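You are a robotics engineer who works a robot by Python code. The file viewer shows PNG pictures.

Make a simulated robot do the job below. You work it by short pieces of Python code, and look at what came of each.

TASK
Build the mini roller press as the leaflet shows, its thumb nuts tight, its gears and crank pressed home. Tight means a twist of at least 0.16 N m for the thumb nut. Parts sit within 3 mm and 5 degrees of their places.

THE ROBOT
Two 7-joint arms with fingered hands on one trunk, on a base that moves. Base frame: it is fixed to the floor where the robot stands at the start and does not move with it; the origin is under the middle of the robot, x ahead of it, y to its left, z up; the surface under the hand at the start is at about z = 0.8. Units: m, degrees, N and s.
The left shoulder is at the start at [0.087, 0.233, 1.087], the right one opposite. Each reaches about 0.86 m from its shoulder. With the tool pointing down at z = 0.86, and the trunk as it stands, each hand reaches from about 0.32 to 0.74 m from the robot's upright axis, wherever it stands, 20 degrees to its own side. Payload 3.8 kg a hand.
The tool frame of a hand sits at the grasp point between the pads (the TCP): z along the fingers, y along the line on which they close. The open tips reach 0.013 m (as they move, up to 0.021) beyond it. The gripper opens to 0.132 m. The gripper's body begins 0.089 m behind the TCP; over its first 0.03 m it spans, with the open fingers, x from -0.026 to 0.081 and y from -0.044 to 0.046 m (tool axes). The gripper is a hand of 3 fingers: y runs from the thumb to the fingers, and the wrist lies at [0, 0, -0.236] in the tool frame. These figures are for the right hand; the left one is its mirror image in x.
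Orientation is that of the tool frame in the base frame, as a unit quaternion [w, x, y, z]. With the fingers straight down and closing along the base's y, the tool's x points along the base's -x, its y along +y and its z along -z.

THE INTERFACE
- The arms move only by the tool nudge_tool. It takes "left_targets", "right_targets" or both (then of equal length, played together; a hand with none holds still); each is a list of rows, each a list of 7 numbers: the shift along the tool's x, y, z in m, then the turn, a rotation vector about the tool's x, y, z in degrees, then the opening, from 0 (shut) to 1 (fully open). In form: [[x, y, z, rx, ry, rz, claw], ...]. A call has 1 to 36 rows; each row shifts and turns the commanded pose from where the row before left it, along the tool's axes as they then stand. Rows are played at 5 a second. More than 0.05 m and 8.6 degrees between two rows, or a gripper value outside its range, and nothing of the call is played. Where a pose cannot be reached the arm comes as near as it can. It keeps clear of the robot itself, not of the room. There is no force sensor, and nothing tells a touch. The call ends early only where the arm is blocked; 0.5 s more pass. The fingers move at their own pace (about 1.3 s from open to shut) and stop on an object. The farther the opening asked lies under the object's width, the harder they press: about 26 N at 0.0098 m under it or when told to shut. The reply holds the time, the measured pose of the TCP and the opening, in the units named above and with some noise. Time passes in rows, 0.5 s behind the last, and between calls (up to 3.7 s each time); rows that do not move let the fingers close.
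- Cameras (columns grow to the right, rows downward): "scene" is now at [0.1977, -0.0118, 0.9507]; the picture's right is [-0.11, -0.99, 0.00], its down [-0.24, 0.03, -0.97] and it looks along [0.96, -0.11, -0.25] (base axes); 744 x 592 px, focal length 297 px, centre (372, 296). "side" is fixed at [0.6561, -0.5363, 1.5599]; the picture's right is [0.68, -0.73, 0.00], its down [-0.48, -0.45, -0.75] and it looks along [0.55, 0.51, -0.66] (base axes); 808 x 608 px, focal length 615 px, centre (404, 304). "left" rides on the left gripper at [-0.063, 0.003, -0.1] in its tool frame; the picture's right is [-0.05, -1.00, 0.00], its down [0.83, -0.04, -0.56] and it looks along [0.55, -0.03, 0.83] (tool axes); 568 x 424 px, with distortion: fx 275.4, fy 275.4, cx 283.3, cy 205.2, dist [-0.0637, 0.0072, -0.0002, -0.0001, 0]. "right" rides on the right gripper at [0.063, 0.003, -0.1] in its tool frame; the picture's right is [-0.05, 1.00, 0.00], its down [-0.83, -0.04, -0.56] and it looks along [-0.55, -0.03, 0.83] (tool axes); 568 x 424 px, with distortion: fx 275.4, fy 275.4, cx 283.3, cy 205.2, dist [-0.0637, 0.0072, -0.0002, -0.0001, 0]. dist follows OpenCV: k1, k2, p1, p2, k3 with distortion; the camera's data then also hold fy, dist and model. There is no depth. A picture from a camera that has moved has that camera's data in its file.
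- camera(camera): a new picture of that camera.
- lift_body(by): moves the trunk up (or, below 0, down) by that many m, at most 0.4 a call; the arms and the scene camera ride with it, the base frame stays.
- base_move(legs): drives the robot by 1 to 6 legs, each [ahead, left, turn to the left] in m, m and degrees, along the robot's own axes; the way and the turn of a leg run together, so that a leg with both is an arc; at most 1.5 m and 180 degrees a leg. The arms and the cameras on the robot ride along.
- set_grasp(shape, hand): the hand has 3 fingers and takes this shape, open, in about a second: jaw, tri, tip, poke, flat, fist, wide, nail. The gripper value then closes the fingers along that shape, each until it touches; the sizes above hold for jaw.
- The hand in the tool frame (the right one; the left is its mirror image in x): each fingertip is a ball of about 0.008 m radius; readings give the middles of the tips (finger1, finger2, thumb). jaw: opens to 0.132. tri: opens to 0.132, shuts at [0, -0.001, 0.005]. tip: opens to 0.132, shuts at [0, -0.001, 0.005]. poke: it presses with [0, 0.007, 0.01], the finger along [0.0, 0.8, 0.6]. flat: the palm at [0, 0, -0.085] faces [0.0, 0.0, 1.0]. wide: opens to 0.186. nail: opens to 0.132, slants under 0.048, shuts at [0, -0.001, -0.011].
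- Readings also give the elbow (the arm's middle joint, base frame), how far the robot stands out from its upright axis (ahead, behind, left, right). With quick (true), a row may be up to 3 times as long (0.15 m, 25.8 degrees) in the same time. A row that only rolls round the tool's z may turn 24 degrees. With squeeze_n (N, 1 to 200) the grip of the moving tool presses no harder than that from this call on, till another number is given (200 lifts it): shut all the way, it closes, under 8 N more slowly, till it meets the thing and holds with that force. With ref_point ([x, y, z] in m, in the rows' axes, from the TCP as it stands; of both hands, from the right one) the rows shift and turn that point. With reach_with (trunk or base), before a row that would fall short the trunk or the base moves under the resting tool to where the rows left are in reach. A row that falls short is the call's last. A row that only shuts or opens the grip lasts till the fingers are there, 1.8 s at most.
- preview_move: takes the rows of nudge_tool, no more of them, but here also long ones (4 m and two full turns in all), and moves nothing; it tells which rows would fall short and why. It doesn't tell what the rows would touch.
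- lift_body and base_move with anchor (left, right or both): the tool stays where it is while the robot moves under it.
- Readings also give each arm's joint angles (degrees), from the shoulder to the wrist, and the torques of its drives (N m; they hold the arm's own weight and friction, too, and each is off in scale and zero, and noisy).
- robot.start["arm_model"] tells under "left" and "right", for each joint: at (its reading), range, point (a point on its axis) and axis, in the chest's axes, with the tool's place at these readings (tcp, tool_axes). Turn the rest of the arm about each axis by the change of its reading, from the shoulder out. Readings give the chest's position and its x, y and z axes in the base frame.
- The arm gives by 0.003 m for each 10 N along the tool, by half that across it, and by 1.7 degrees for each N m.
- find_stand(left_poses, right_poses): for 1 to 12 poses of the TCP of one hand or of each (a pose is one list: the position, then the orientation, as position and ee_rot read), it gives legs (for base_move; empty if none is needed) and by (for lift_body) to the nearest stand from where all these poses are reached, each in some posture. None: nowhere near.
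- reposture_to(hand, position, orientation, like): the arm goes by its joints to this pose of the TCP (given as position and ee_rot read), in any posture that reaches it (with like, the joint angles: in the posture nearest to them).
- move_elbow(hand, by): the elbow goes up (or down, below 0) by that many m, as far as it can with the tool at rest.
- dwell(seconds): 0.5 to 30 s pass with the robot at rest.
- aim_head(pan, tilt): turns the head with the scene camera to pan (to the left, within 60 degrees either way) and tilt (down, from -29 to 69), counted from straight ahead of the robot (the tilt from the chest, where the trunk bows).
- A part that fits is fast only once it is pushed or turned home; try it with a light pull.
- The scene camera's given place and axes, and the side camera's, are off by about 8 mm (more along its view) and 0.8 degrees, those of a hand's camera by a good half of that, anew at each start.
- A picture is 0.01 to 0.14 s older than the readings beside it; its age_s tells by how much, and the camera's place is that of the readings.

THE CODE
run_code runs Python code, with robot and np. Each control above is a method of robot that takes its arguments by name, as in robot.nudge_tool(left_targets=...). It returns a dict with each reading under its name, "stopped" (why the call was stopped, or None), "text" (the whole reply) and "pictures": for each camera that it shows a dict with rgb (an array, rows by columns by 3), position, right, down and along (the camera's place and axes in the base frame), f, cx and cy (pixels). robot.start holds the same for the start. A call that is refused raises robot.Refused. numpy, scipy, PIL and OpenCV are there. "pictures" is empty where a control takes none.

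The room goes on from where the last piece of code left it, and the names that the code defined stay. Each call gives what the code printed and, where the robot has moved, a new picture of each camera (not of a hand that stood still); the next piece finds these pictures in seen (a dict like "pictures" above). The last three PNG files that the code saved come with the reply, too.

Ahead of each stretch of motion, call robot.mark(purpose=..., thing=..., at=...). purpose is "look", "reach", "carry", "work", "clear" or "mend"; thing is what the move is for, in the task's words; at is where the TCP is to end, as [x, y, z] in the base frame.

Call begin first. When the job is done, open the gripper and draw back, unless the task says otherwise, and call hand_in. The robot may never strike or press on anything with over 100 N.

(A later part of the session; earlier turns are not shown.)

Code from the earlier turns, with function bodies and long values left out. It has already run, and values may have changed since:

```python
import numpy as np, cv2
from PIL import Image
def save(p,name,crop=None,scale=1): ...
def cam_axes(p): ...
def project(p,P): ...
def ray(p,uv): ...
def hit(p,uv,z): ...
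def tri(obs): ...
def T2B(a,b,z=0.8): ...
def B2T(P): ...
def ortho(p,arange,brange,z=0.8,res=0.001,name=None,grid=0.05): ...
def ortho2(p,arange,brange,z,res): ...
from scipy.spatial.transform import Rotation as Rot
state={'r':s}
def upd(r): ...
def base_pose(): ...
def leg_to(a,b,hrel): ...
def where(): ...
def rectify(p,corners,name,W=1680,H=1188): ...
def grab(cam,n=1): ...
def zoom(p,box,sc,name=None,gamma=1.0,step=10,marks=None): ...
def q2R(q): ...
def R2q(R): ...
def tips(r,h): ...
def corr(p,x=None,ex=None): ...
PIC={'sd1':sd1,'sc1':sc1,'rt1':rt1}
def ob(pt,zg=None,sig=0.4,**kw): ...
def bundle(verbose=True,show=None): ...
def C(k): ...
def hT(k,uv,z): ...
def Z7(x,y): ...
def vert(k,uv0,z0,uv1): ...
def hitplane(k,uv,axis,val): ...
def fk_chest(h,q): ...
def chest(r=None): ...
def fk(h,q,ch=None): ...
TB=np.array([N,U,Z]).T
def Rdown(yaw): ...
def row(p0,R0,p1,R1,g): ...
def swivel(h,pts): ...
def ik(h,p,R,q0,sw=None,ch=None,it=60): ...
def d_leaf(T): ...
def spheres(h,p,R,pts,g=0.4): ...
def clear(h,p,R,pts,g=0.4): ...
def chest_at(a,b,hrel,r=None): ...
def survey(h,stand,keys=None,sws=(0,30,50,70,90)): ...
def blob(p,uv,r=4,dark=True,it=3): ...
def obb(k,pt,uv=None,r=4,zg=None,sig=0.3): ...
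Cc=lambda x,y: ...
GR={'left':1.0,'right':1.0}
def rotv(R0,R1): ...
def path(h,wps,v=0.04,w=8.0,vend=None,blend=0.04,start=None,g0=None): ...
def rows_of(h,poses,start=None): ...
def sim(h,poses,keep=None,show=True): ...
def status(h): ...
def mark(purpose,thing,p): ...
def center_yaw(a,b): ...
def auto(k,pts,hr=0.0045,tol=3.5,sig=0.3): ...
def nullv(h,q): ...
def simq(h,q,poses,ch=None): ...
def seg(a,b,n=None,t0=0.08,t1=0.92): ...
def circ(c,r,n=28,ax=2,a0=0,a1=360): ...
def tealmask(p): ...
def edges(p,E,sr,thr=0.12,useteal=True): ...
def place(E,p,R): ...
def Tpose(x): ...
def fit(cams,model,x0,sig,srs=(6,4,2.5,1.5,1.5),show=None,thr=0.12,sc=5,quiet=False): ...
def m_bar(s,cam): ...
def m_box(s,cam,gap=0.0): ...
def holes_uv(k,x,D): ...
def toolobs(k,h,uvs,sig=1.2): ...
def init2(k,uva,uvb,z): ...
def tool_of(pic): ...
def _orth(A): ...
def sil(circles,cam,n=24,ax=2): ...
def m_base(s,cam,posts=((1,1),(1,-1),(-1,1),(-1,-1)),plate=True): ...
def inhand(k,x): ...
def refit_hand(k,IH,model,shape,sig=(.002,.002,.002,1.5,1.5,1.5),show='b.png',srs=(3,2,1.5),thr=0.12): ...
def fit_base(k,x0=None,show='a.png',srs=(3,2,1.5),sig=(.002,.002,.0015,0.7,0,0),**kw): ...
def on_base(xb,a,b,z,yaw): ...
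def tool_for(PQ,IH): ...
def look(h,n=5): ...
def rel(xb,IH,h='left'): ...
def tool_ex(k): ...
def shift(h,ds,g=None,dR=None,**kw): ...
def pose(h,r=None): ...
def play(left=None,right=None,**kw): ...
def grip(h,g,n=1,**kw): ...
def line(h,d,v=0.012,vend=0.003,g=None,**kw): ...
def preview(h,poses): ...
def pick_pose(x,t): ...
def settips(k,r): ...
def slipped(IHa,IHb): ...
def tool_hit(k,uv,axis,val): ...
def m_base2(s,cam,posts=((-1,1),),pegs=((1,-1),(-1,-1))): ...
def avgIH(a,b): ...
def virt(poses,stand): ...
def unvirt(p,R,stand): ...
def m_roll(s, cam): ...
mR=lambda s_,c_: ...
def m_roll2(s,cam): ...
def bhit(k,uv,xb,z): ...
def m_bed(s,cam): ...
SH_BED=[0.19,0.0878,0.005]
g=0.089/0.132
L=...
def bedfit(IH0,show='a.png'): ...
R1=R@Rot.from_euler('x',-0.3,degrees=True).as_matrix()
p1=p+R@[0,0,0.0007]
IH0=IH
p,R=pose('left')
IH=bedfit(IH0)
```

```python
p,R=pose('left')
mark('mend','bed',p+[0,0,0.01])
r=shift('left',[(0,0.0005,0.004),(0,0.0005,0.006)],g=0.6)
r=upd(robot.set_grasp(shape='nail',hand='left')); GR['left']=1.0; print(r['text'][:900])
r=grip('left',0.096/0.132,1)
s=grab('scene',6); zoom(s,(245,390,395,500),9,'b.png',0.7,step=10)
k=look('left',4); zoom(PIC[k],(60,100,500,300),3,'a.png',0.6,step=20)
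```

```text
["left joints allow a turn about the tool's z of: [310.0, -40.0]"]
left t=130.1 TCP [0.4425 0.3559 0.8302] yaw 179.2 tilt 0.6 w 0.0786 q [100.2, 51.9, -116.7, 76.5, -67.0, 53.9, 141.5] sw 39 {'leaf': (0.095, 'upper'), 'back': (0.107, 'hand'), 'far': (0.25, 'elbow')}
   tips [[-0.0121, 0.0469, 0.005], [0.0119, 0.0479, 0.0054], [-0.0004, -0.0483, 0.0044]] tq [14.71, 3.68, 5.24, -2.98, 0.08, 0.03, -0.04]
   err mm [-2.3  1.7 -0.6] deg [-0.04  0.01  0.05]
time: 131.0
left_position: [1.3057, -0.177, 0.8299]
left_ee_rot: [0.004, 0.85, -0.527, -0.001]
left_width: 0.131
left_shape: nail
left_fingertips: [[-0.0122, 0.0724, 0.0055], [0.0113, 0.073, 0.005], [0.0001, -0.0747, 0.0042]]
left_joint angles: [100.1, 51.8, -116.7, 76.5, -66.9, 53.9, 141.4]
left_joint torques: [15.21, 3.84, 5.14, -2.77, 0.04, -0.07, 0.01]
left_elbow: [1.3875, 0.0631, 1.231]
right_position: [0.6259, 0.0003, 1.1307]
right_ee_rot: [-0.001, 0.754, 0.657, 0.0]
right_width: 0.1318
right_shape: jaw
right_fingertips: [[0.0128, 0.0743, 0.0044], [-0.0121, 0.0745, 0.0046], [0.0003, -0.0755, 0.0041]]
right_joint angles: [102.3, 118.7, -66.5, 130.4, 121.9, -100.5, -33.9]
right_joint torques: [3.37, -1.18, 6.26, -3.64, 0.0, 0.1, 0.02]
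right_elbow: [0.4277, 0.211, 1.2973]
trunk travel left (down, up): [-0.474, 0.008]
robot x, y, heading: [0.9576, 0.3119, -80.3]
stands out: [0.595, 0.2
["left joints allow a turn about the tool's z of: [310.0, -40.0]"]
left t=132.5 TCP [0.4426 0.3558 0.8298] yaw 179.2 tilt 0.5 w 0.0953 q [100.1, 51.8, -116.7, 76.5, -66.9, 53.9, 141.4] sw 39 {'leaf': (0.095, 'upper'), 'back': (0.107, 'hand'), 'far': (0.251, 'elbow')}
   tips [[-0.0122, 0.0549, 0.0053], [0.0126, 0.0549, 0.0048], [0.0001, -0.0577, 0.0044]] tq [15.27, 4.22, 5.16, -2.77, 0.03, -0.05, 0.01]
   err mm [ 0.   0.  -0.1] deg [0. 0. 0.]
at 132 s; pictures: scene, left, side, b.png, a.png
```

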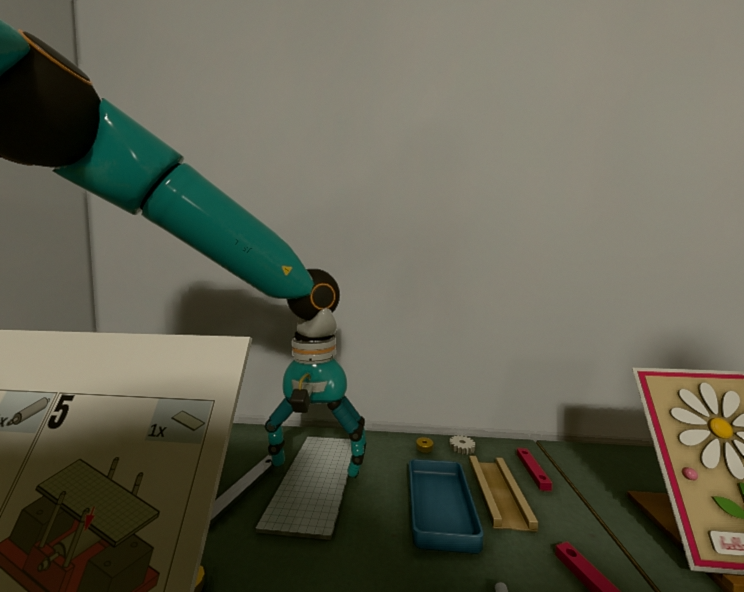

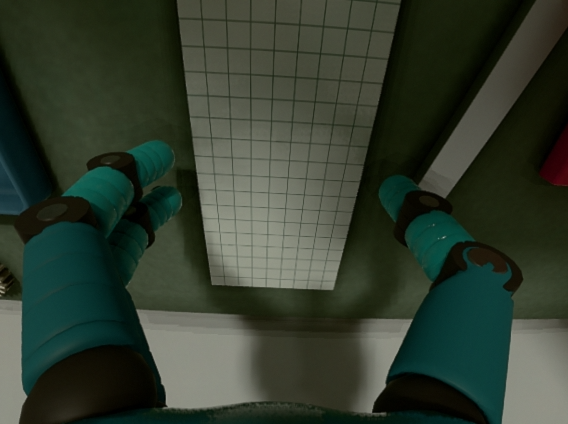

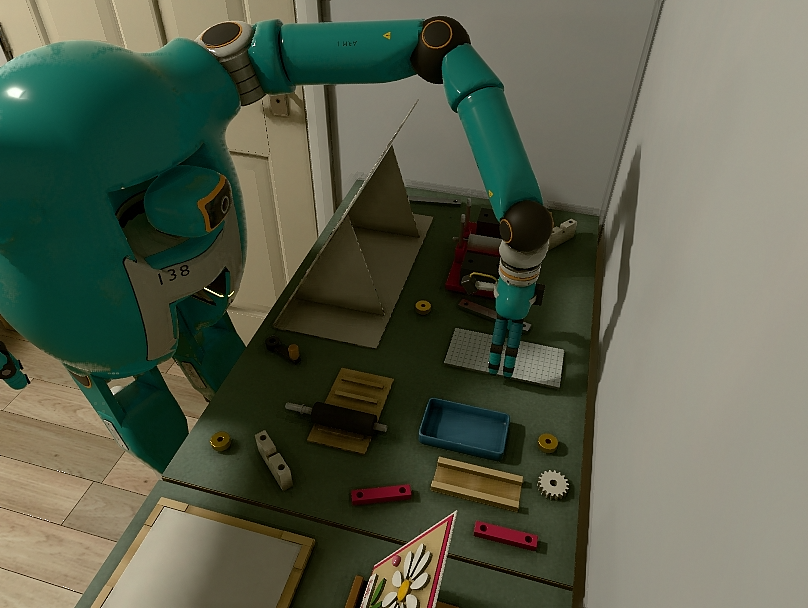

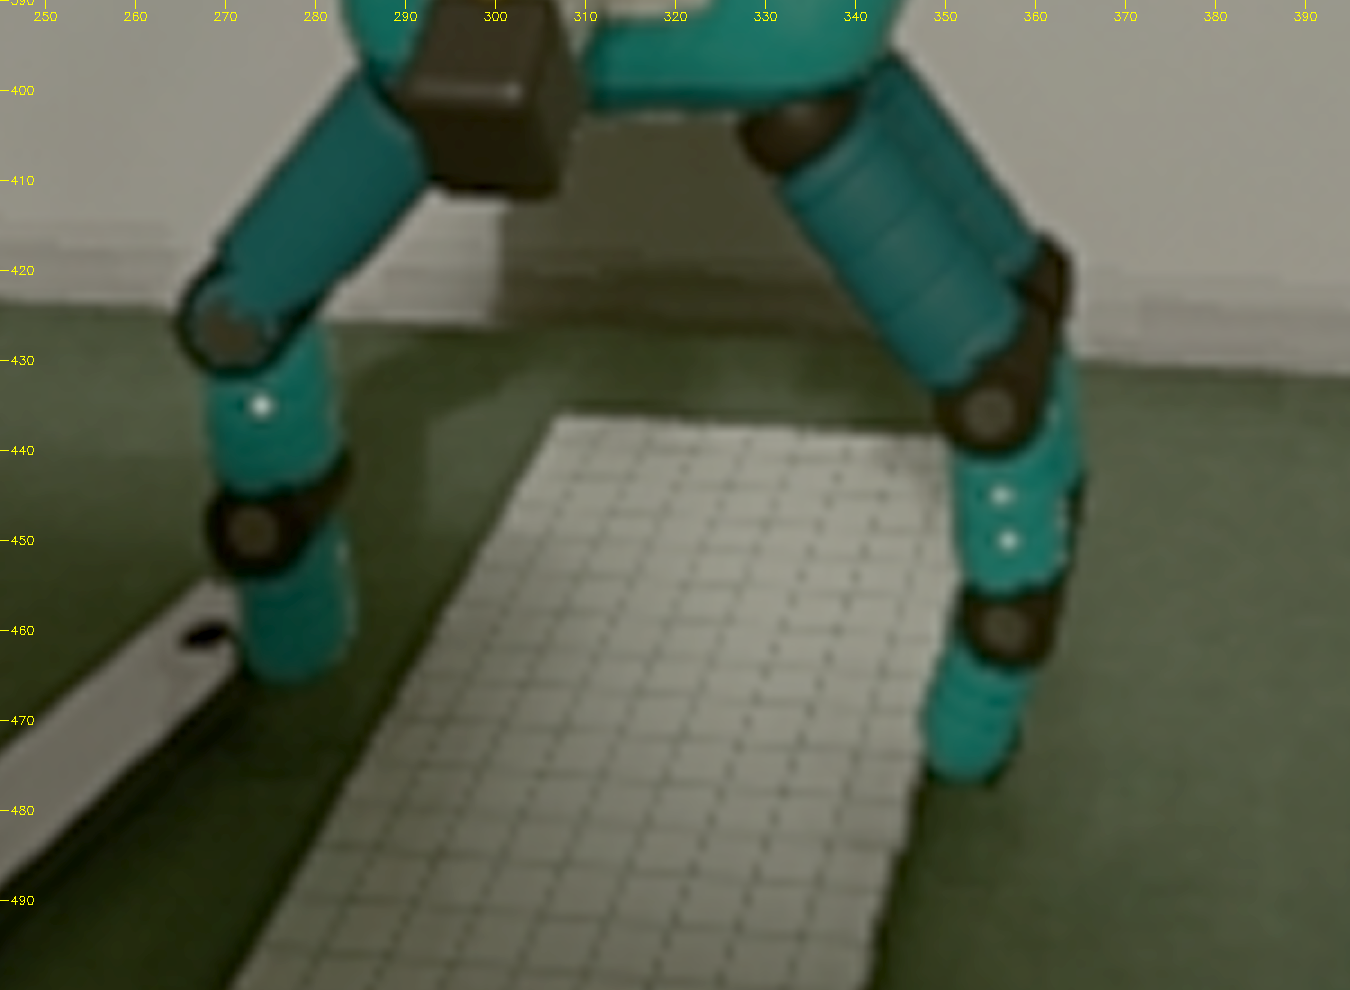

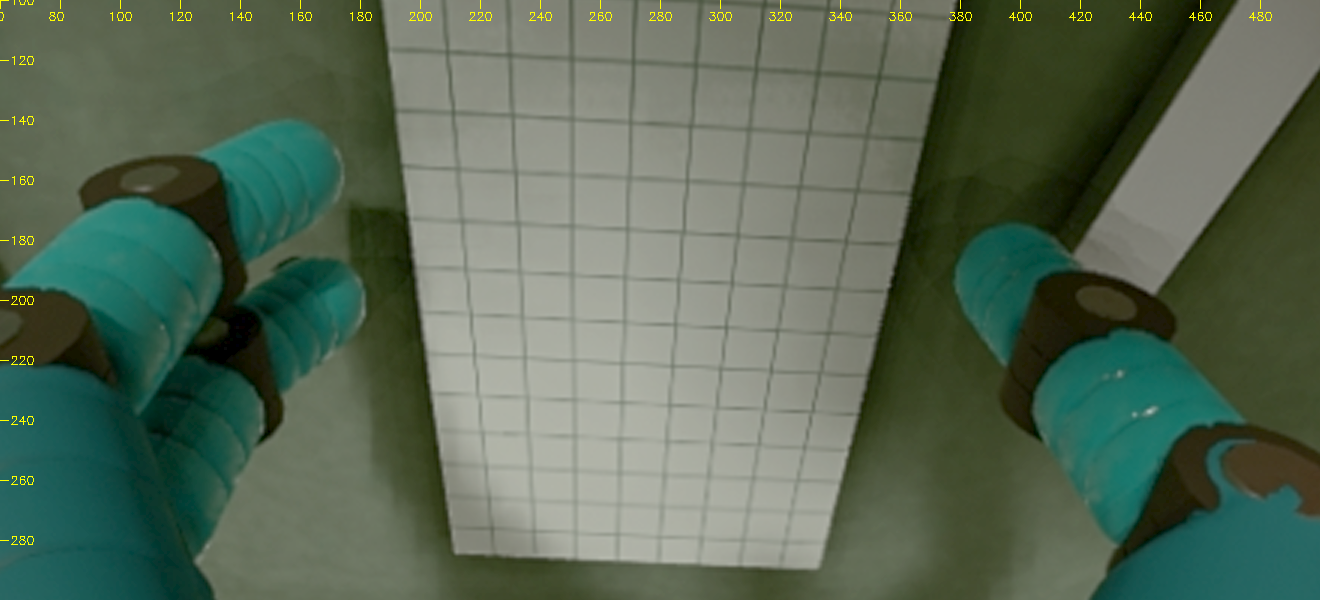

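```python
s=grab('scene',16)
A=zoom(s,(260,440,295,475),20,None,0.5,step=5); B=zoom(s,(335,450,370,485),20,None,0.5,step=5)
Image.fromarray(np.hstack([A,B])).save('a.png')
k=look('left',10)
A=zoom(PIC[k],(125,130,195,240),9,None,0.5); B=zoom(PIC[k],(365,150,435,260),9,None,0.5)
Image.fromarray(np.hstack([A,B])).save('b.png')
s=grab('side',16); zoom(s,(480,340,530,390),18,'c.png',0.5,step=5)
```

```text
at 132 s; pictures: a.png, b.png, c.png
```

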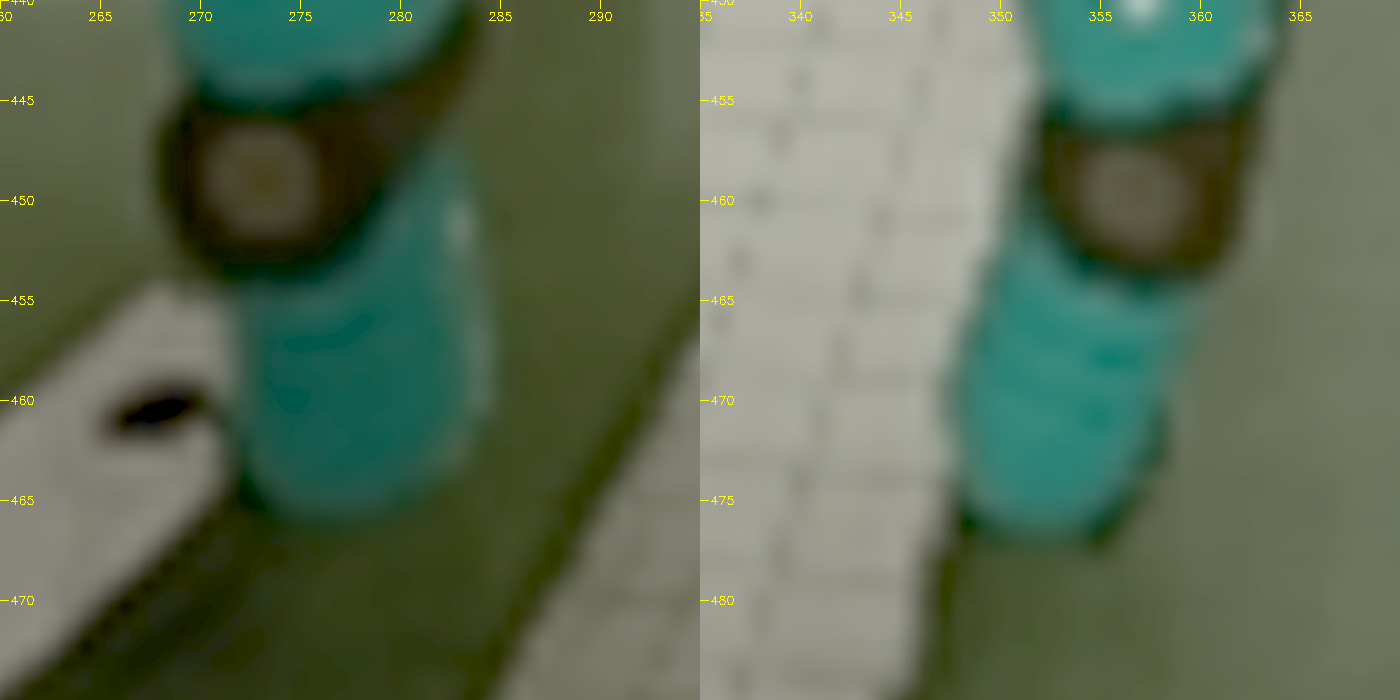

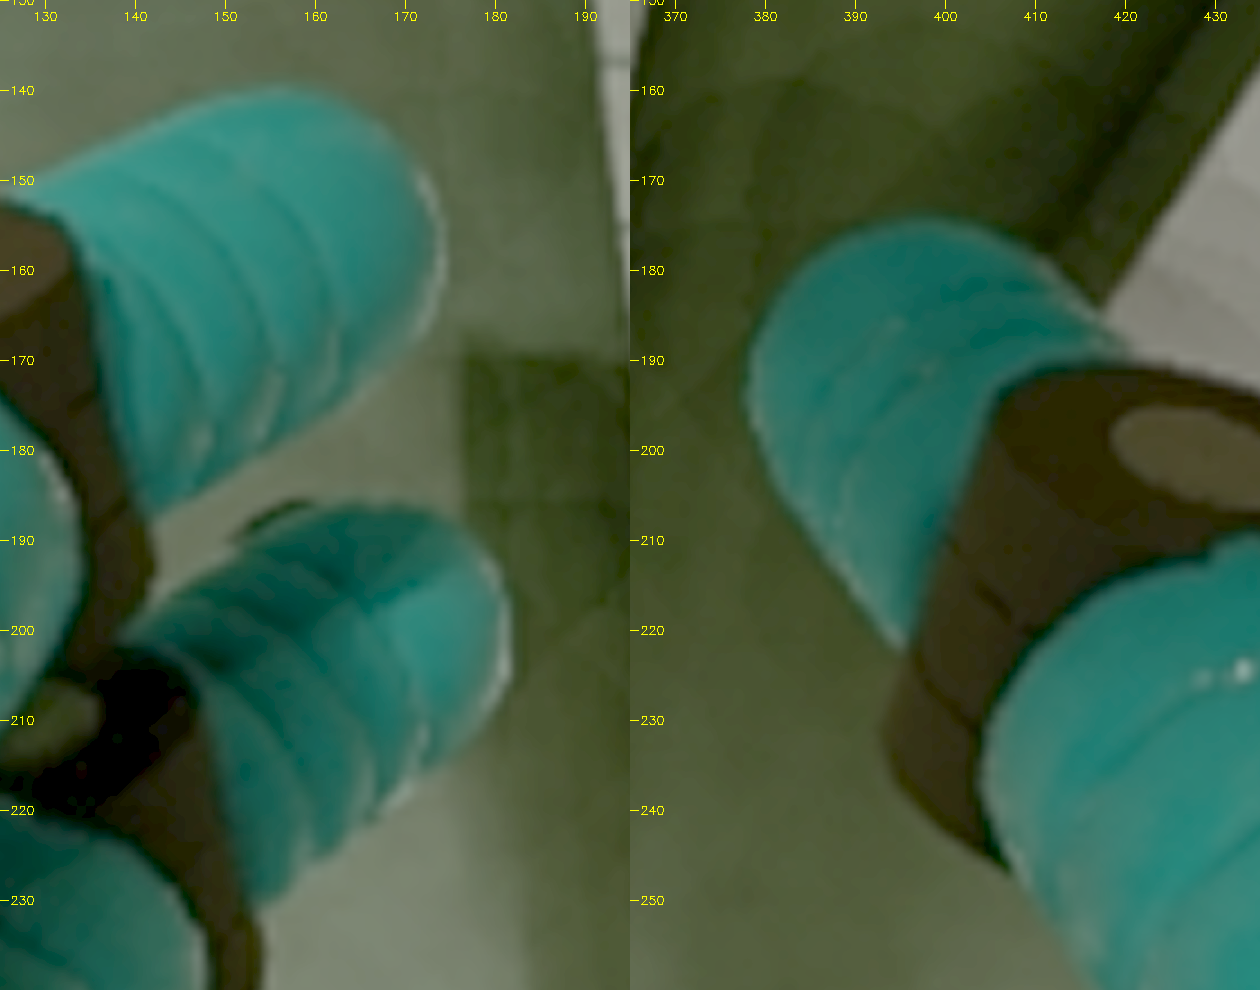

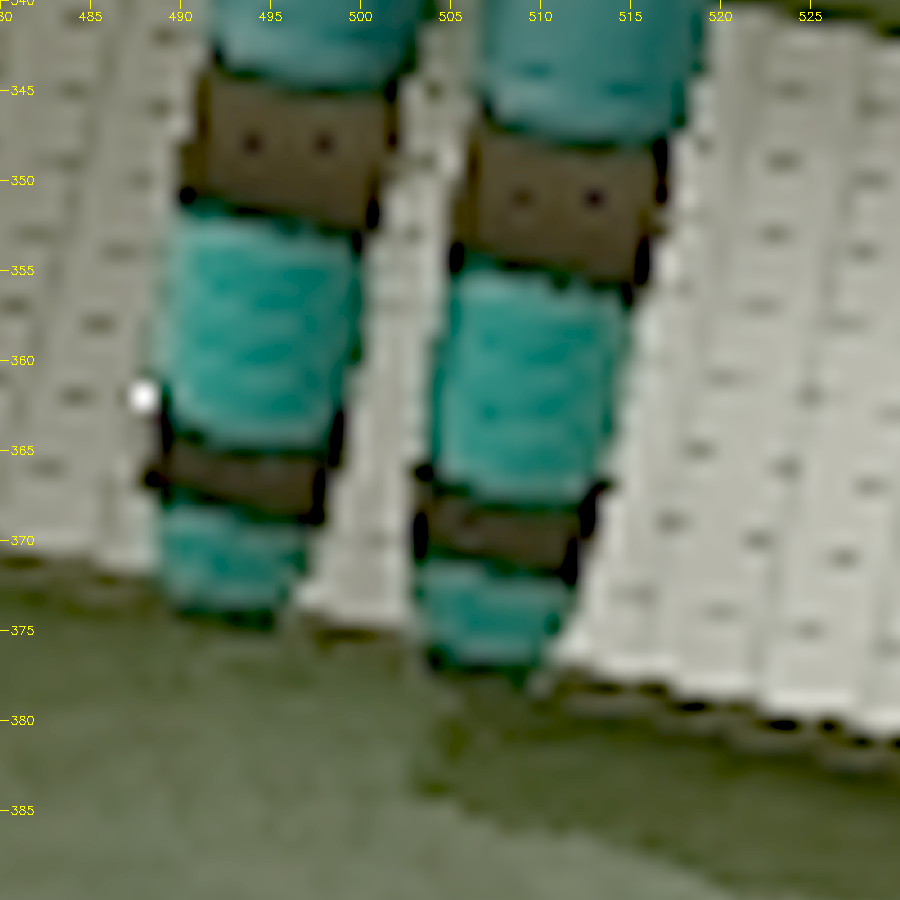

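```python
k=look('left',5)
x=fit([corr(PIC[k])],m_bed,[0.444,0.3546,0.8056,179.3,0,0]+SH_BED,[.002,.002,.002,1.5,0.3,0.3,0,0,0],srs=(4,3,2,1.5))
IH=inhand(k,x)
p,R=pose('left')
P,Q=Tpose([x[0],x[1],x[2],x[3],0.1,0.1])
# keep the relative level found earlier: bed rot (0,-0.2,0) in the hand
Rt=R@(IH[1]@np.round(IH[1]).T)@Rot.from_euler('y',0.2,degrees=True).as_matrix()
pt_=(p+R@IH[0])-Rt@np.array([0,-0.0008,0.0073])
mark('mend','bed',pt_)
L=path('left',[(pt_,Rt,0.0915/0.132)],v=0.008,vend=0.0015)
r=play(left=L,squeeze_n=5)
IH=bedfit((np.array([0,-0.0008,0.008]),np.round(IH[1])))
```

```text
fit [0.443, 0.3555, 0.8049, 179.2518, 0.0485, -0.0096, 0.19, 0.0878, 0.005] 
  sd [0.0002, 0.0001, 0.0001, 0.0328, 0.0924, 0.1685, 0.0, 0.0, 0.0] n 91 / 120 med|e| 0.09
in hand t [-0.5 -0.1 24.7] rot [ 0.35 -0.2  -0.06]
["left joints allow a turn about the tool's z of: [310.0, -40.0]"]
left t=133.9 TCP [0.4411 0.3536 0.8135] yaw 179.2 tilt 0.2 w 0.0924 q [98.5, 50.3, -116.8, 75.0, -67.4, 52.9, 141.5] sw 40 {'leaf': (0.088, 'upper'), 'back': (0.108, 'hand'), 'far': (0.254, 'upper')}
   tips [[-0.0112, 0.054, 0.005], [0.0122, 0.054, 0.0052], [-0.0002, -0.0546, 0.0032]] tq [14.3, 4.14, 4.49, -2.11, -0.05, -0.12, 0.07]
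   err mm [-1.8 -1.1  1.3] deg [-0.05 -0.09  0.05]
fit [0.4437, 0.3545, 0.8054, 179.2197, 0.0862, 0.2385, 0.19, 0.0878, 0.005] 
  sd [0.0002, 0.0001, 0.0001, 0.03, 0.0775, 0.1787, 0.0, 0.0, 0.0] n 90 / 120 med|e| 0.09
in hand t [ 0.5 -1.4  8.8] rot [-0.03 -0.11 -0.09]
  tip h 11.5 v 3.7 gap 4.1 angle 18  above table 0.4
  tip h 11.5 v 3.6 gap 4.0 angle 17  above table 0.3
  tip h 9.3 v 5.6 gap 1.9 angle 31  above table 1.3
at 134 s; pictures: scene, left, side, a.png
```

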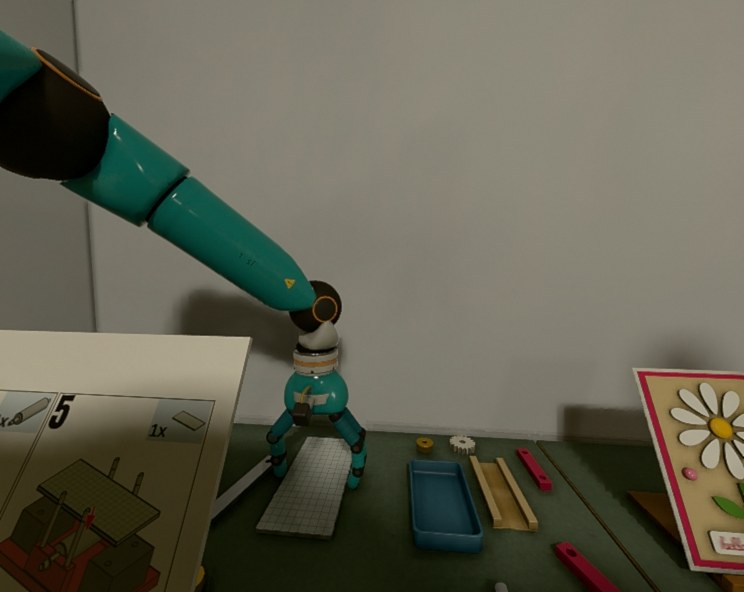

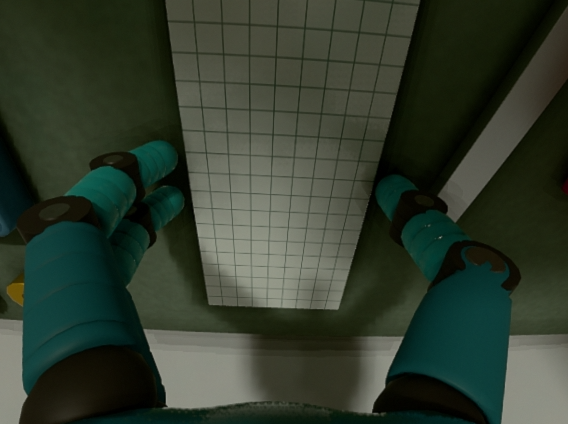

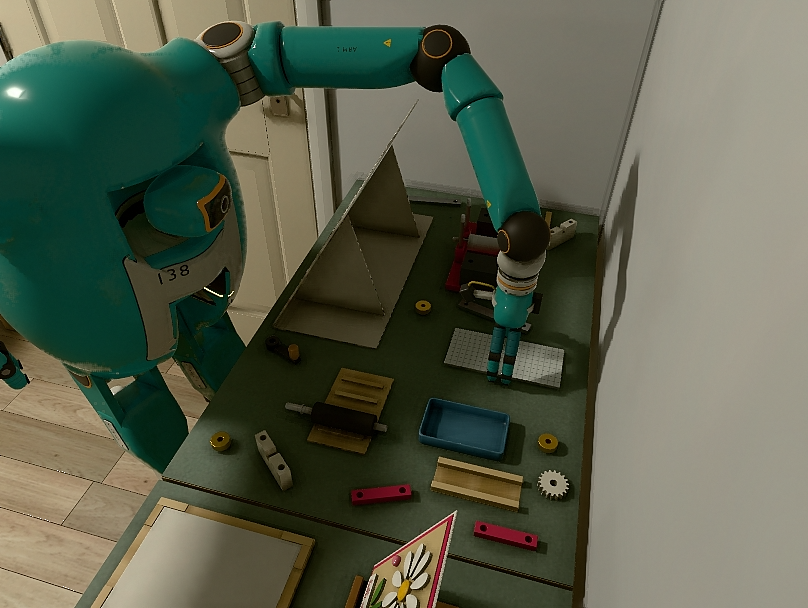

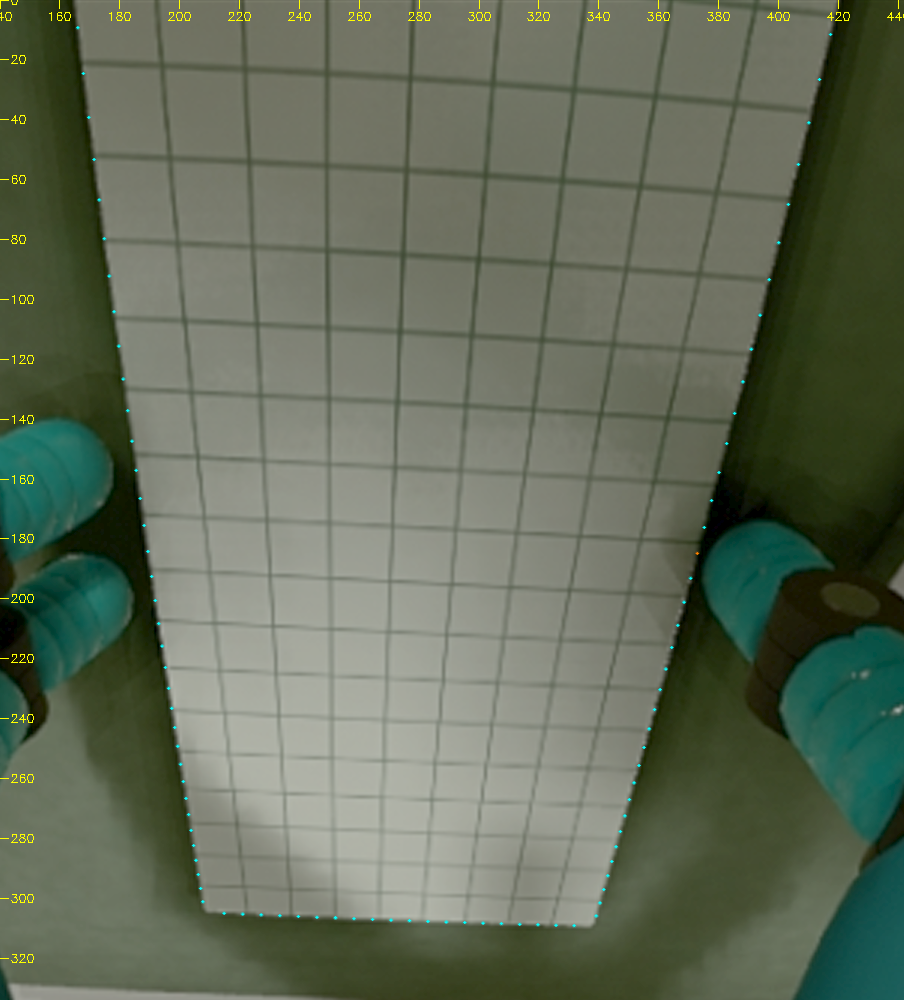

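```python
p,R=pose('left'); g=0.0868/0.132
P=lambda y,z:p+R@np.array([0,y,z])
L=[(P(-0.0006,0),R,g),(P(-0.0006,0),R,g),(P(-0.0006,0.0015),R,g),(P(-0.0006,0.003),R,g)]
r=play(left=L,squeeze_n=14)
IH=bedfit(IH)
```

```text
["left joints allow a turn about the tool's z of: [310.0, -40.0]"]
left t=135.4 TCP [0.4411 0.3537 0.8133] yaw 179.5 tilt 0.7 w 0.0862 q [98.3, 50.5, -116.6, 75.0, -67.2, 52.7, 141.4] sw 40 {'leaf': (0.088, 'upper'), 'back': (0.108, 'fore'), 'far': (0.254, 'upper')}
   tips [[-0.0123, 0.0509, 0.0046], [0.0118, 0.0505, 0.0045], [-0.0004, -0.0521, 0.004]] tq [12.69, 3.66, 2.87, -2.28, -0.31, -0.18, 0.12]
   err mm [-2.  -0.1  2.1] deg [-0.43  0.07 -0.33]
fit [0.4438, 0.3536, 0.8053, 179.378, 0.0281, 0.2103, 0.19, 0.0878, 0.005] 
  sd [0.0002, 0.0001, 0.0001, 0.0301, 0.0777, 0.1789, 0.0, 0.0, 0.0] n 82 / 120 med|e| 0.07
in hand t [0.6 0.1 8.6] rot [ 0.37 -0.14 -0.07]
  tip h 6.8 v 4.3 gap 0.1 angle 32  above table 1.0
  tip h 6.5 v 4.4 gap -0.2 angle 34  above table 1.1
  tip h 8.4 v 4.2 gap 0.4 angle 27  above table -0.1
at 135 s; pictures: scene, left, side, a.png
```

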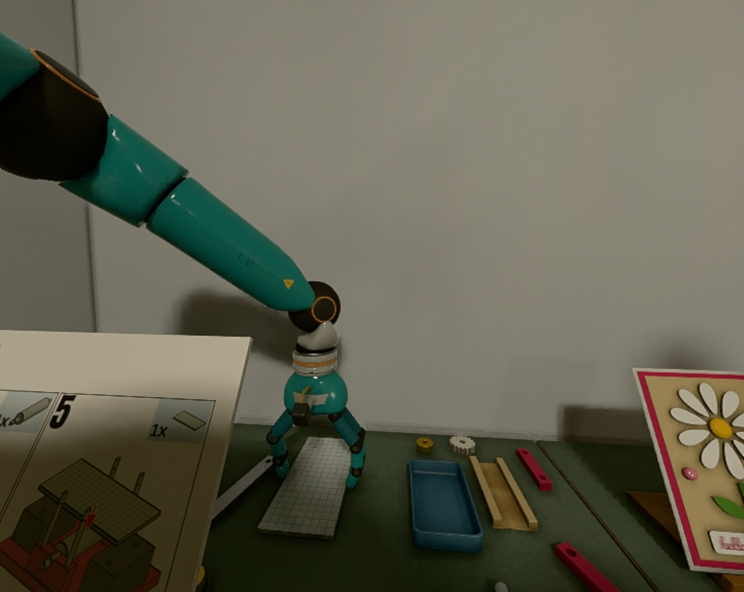

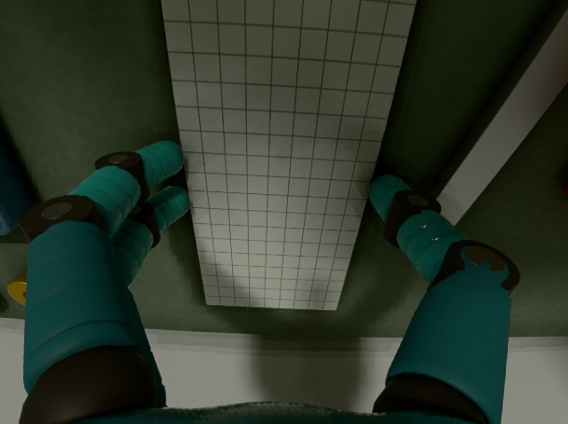

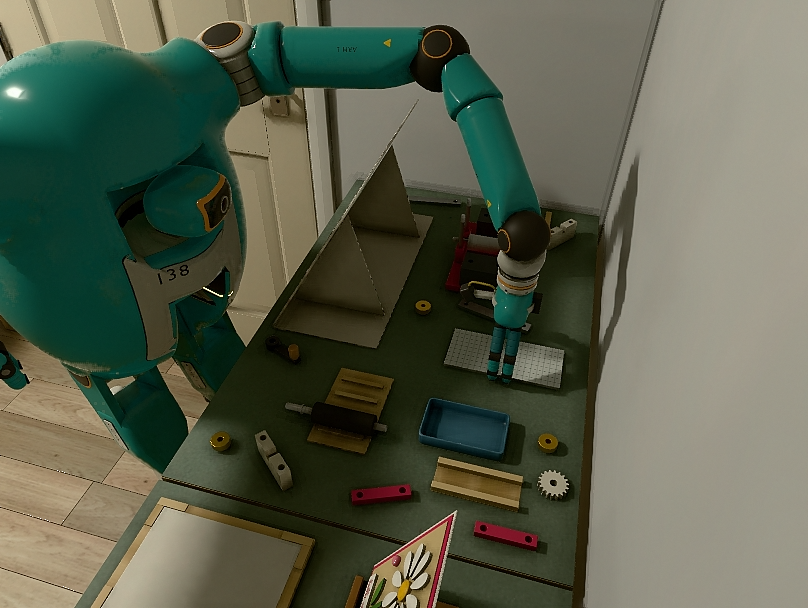

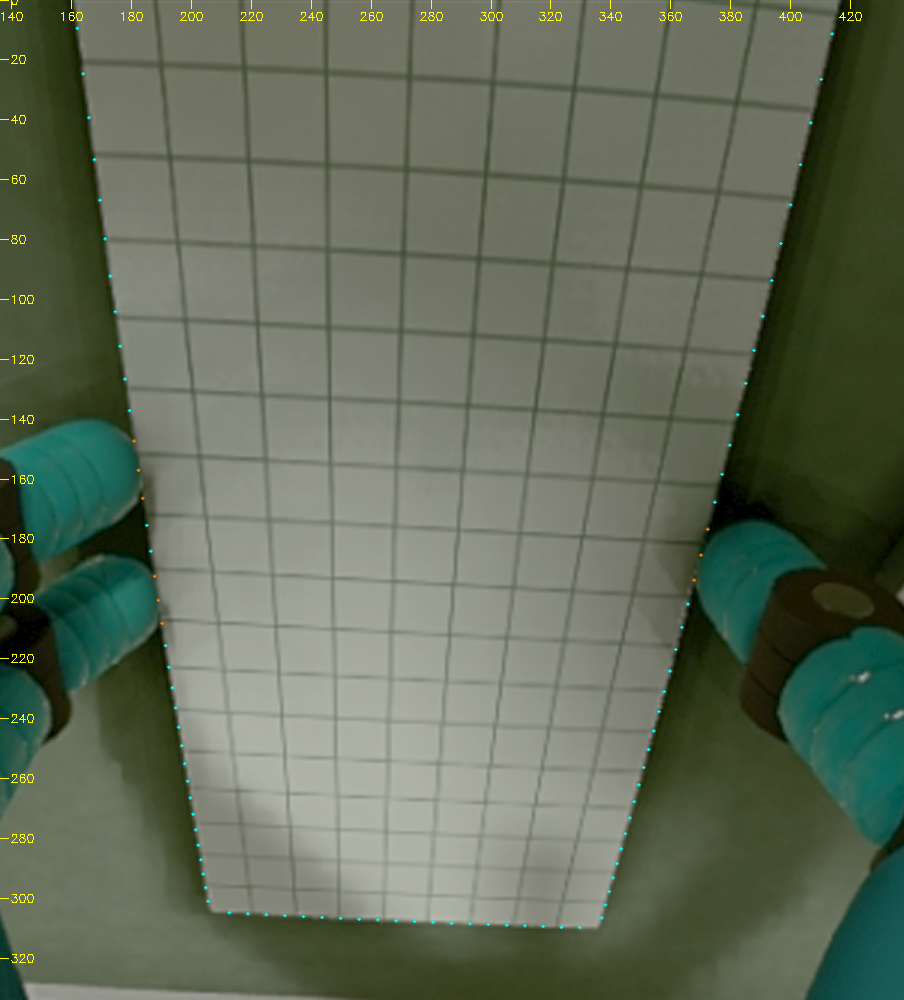

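```python
p,R=pose('left')
L=[(p,R,0)]*2+[(p+np.array([0,0,z]),R,0) for z in (0.0002,0.0004,0.0006,0.0008,0.0010,0.0010)]
r=play(left=L,squeeze_n=9)
IH=bedfit(IH)
```

```text
["left joints allow a turn about the tool's z of: [310.0, -40.0]"]
left t=137.2 TCP [0.4413 0.3531 0.8131] yaw 179.5 tilt 0.5 w 0.0829 q [98.4, 50.4, -116.7, 75.1, -67.3, 52.7, 141.8] sw 40 {'leaf': (0.088, 'upper'), 'back': (0.108, 'fore'), 'far': (0.254, 'upper')}
   tips [[-0.0116, 0.0499, 0.0046], [0.0122, 0.05, 0.0054], [0.0001, -0.0496, 0.0042]] tq [13.75, 4.39, 3.14, -2.47, -0.29, 0.13, 0.08]
   err mm [-1.9 -0.7 -1.8] deg [ 0.19  0.07 -0.15]
fit [0.4439, 0.3519, 0.806, 179.3714, 0.0134, 0.2099, 0.19, 0.0878, 0.005] 
  sd [0.0002, 0.0001, 0.0001, 0.0302, 0.0778, 0.1776, 0.0, 0.0, 0.0] n 81 / 120 med|e| 0.09
in hand t [ 0.7 -0.1  8.4] rot [ 0.28 -0.19  0.19]
  tip h 6.1 v 4.0 gap -0.7 angle 33  above table 0.7
  tip h 6.2 v 3.3 gap -1.0 angle 28  above table 0.0
  tip h 5.6 v 4.0 gap -2.1 angle 36  above table -0.3
at 137 s; pictures: scene, left, side, a.png
```

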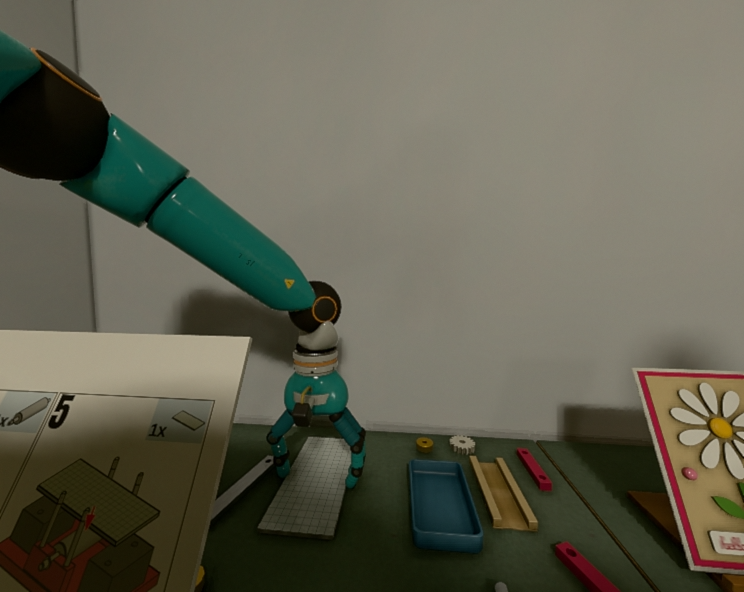

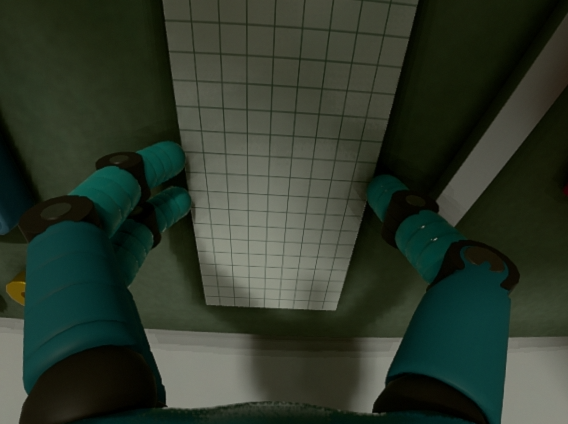

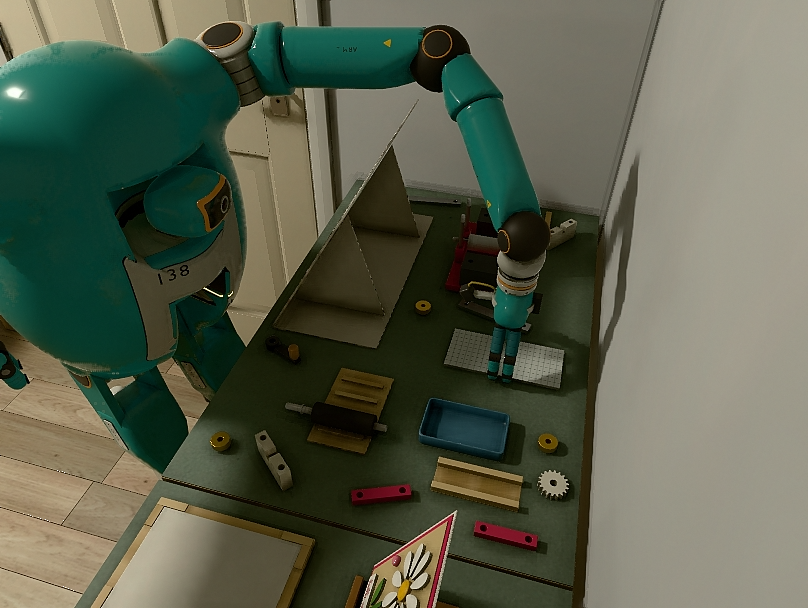

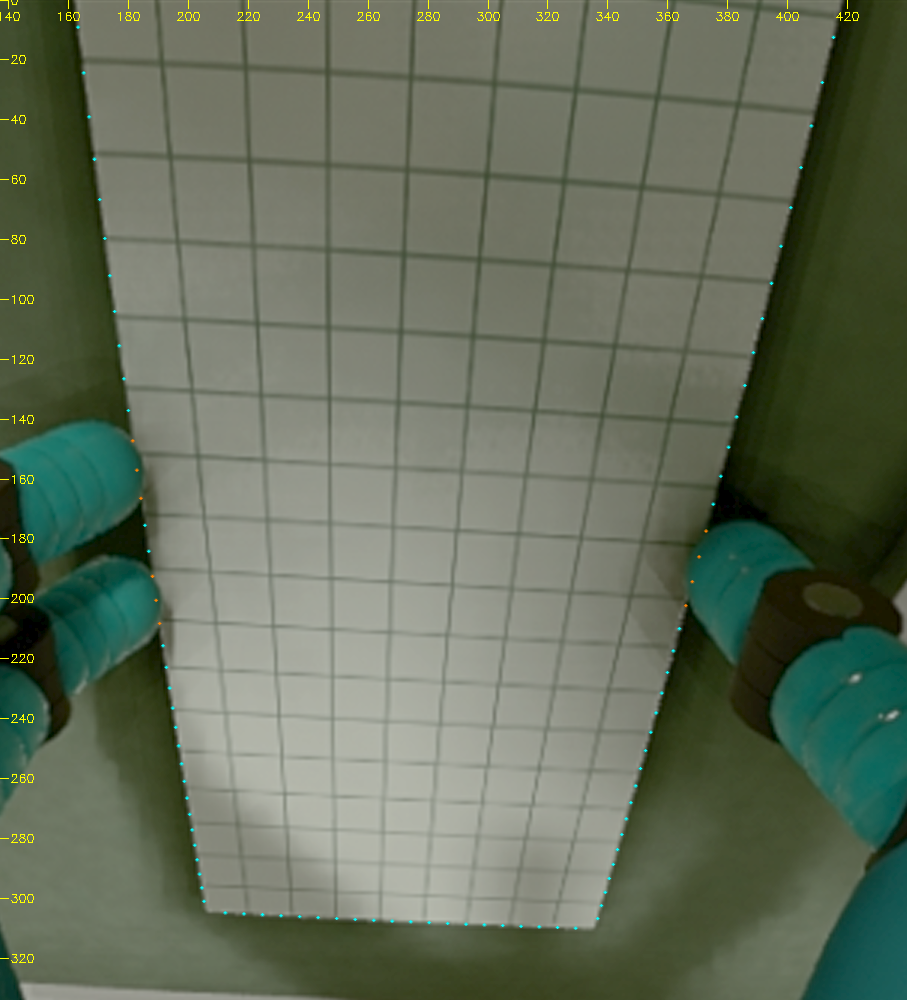

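```python
IH0=IH; p,R=pose('left')
mark('carry','bed',p+[0,0,0.005])
r=shift('left',[(0,0,z) for z in(0.0004,0.0004,0.0005,0.0005,0.0006,0.0008,0.0009,0.0009)],g=0)
IH=bedfit(IH0); slipped(IH0,IH)
```

```text
["left joints allow a turn about the tool's z of: [310.0, -40.0]"]
left t=139.3 TCP [0.442  0.3537 0.8183] yaw 179.5 tilt 0.2 w 0.0718 q [99.0, 50.6, -116.9, 75.4, -67.4, 53.3, 142.1] sw 40 {'leaf': (0.09, 'upper'), 'back': (0.107, 'hand'), 'far': (0.255, 'upper')}
   tips [[-0.0125, 0.0452, 0.0051], [0.0119, 0.0456, 0.0052], [0.0001, -0.043, 0.004]] tq [14.1, 4.62, 4.07, -2.41, -0.02, 0.12, -0.03]
   err mm [-1.1  1.8 -1.1] deg [ 0.45 -0.05  0.11]
fit [0.4434, 0.354, 0.8049, 179.3256, 0.1029, 0.2719, 0.19, 0.0878, 0.005] 
  sd [0.0003, 0.0001, 0.0001, 0.0313, 0.0837, 0.1802, 0.0, 0.0, 0.0] n 76 / 120 med|e| 0.06
in hand t [ 0.5 -0.9 12.8] rot [-0.27 -0.15  0.19]
  tip h 2.3 v 7.4 gap -0.2 angle 73  above table 4.1
  tip h 2.6 v 7.4 gap -0.2 angle 71  above table 4.1
  tip h -1.8 v 9.0 gap 0.2 angle 102  above table 4.7
slip mm 4.4 deg 0.5
at 139 s; pictures: scene, left, side, a.png
```

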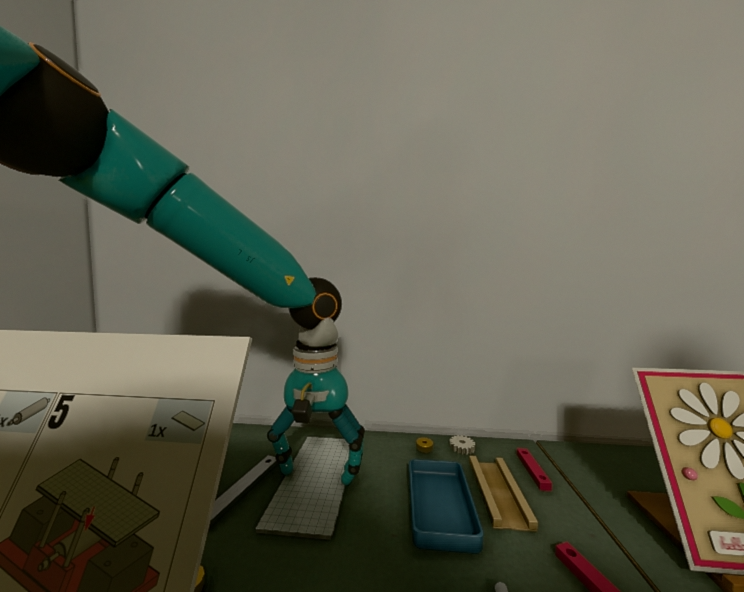

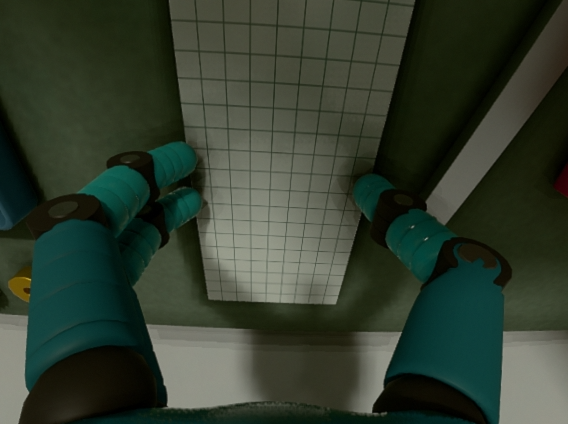

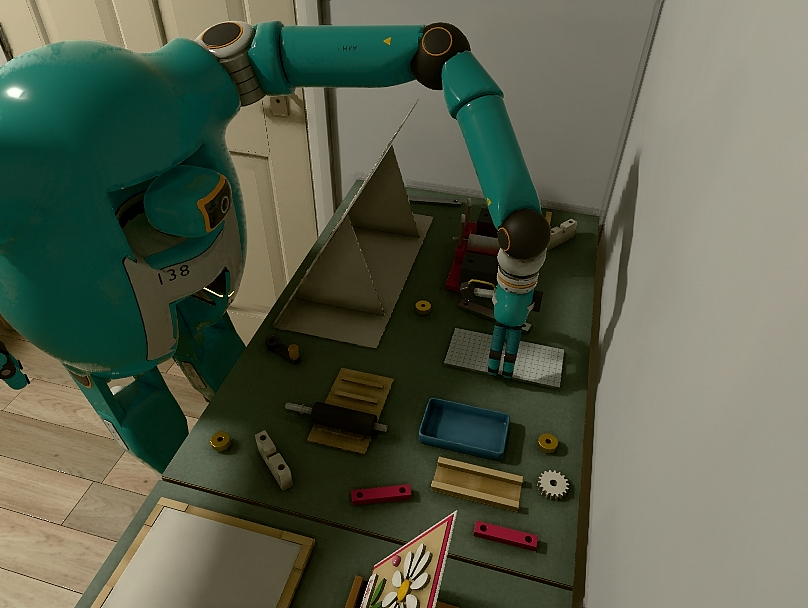

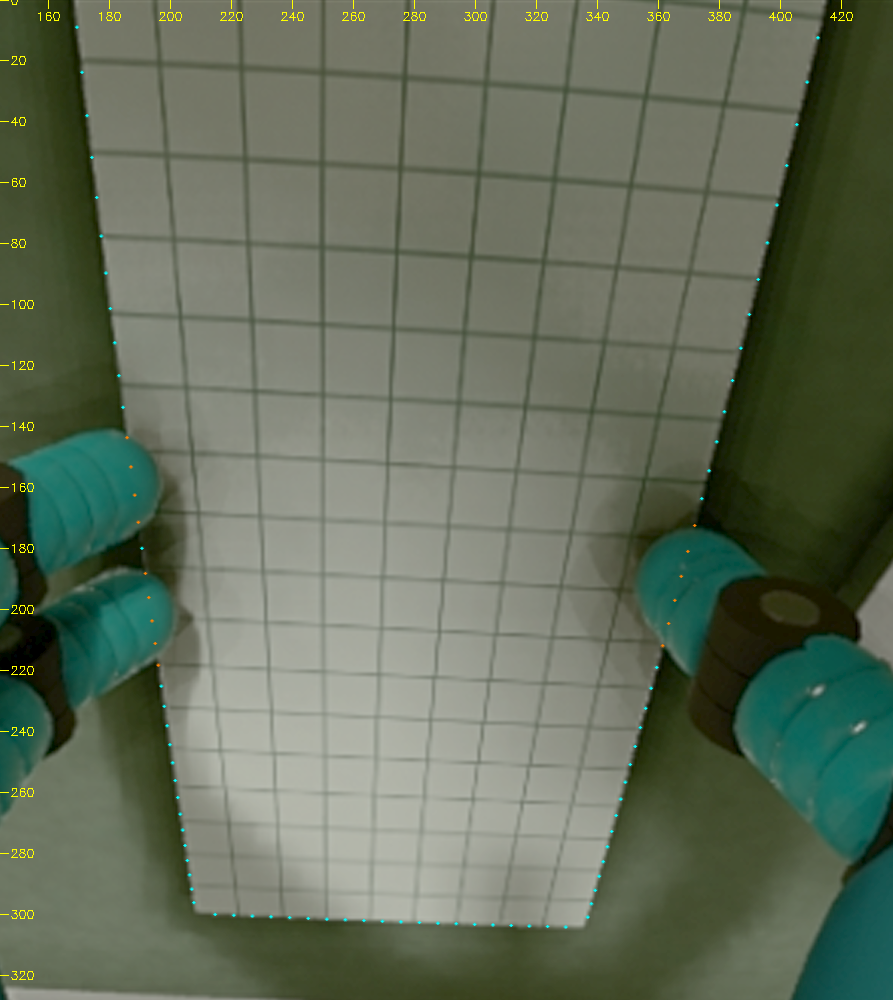

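```python
p,R=pose('left')
mark('mend','bed',p+[0,0,0.012])
L=[(p+np.array([0,0,z]),R,g/0.132) for z,g in((0.004,0.072),(0.009,0.072),(0.012,0.06),(0.012,0.046),(0.012,0.046))]
r=play(left=L,squeeze_n=9)
s=grab('scene',16); PIC['scn']=s; zoom(s,(270,400,370,480),13,'a.png',0.5,step=5)
k=look('left',10); zoom(PIC[k],(130,130,440,300),4.4,'b.png',0.5,step=20)
```

```text
["left joints allow a turn about the tool's z of: [310.0, -40.0]"]
left t=141.4 TCP [0.441  0.3538 0.83  ] yaw 179.5 tilt 0.2 w 0.047 q [100.1, 51.4, -116.7, 76.3, -67.2, 54.2, 142.3] sw 40 {'leaf': (0.095, 'upper'), 'back': (0.108, 'fore'), 'far': (0.252, 'elbow')}
   tips [[-0.0123, 0.0306, -0.0115], [0.012, 0.03, -0.011], [-0.0003, -0.033, -0.0108]] tq [15.17, 3.88, 5.09, -2.7, 0.03, -0.05, 0.0]
   err mm [-1.8  0.6  0.3] deg [-0.03 -0.1   0.06]
at 141 s; pictures: scene, left, side, a.png, b.png
```

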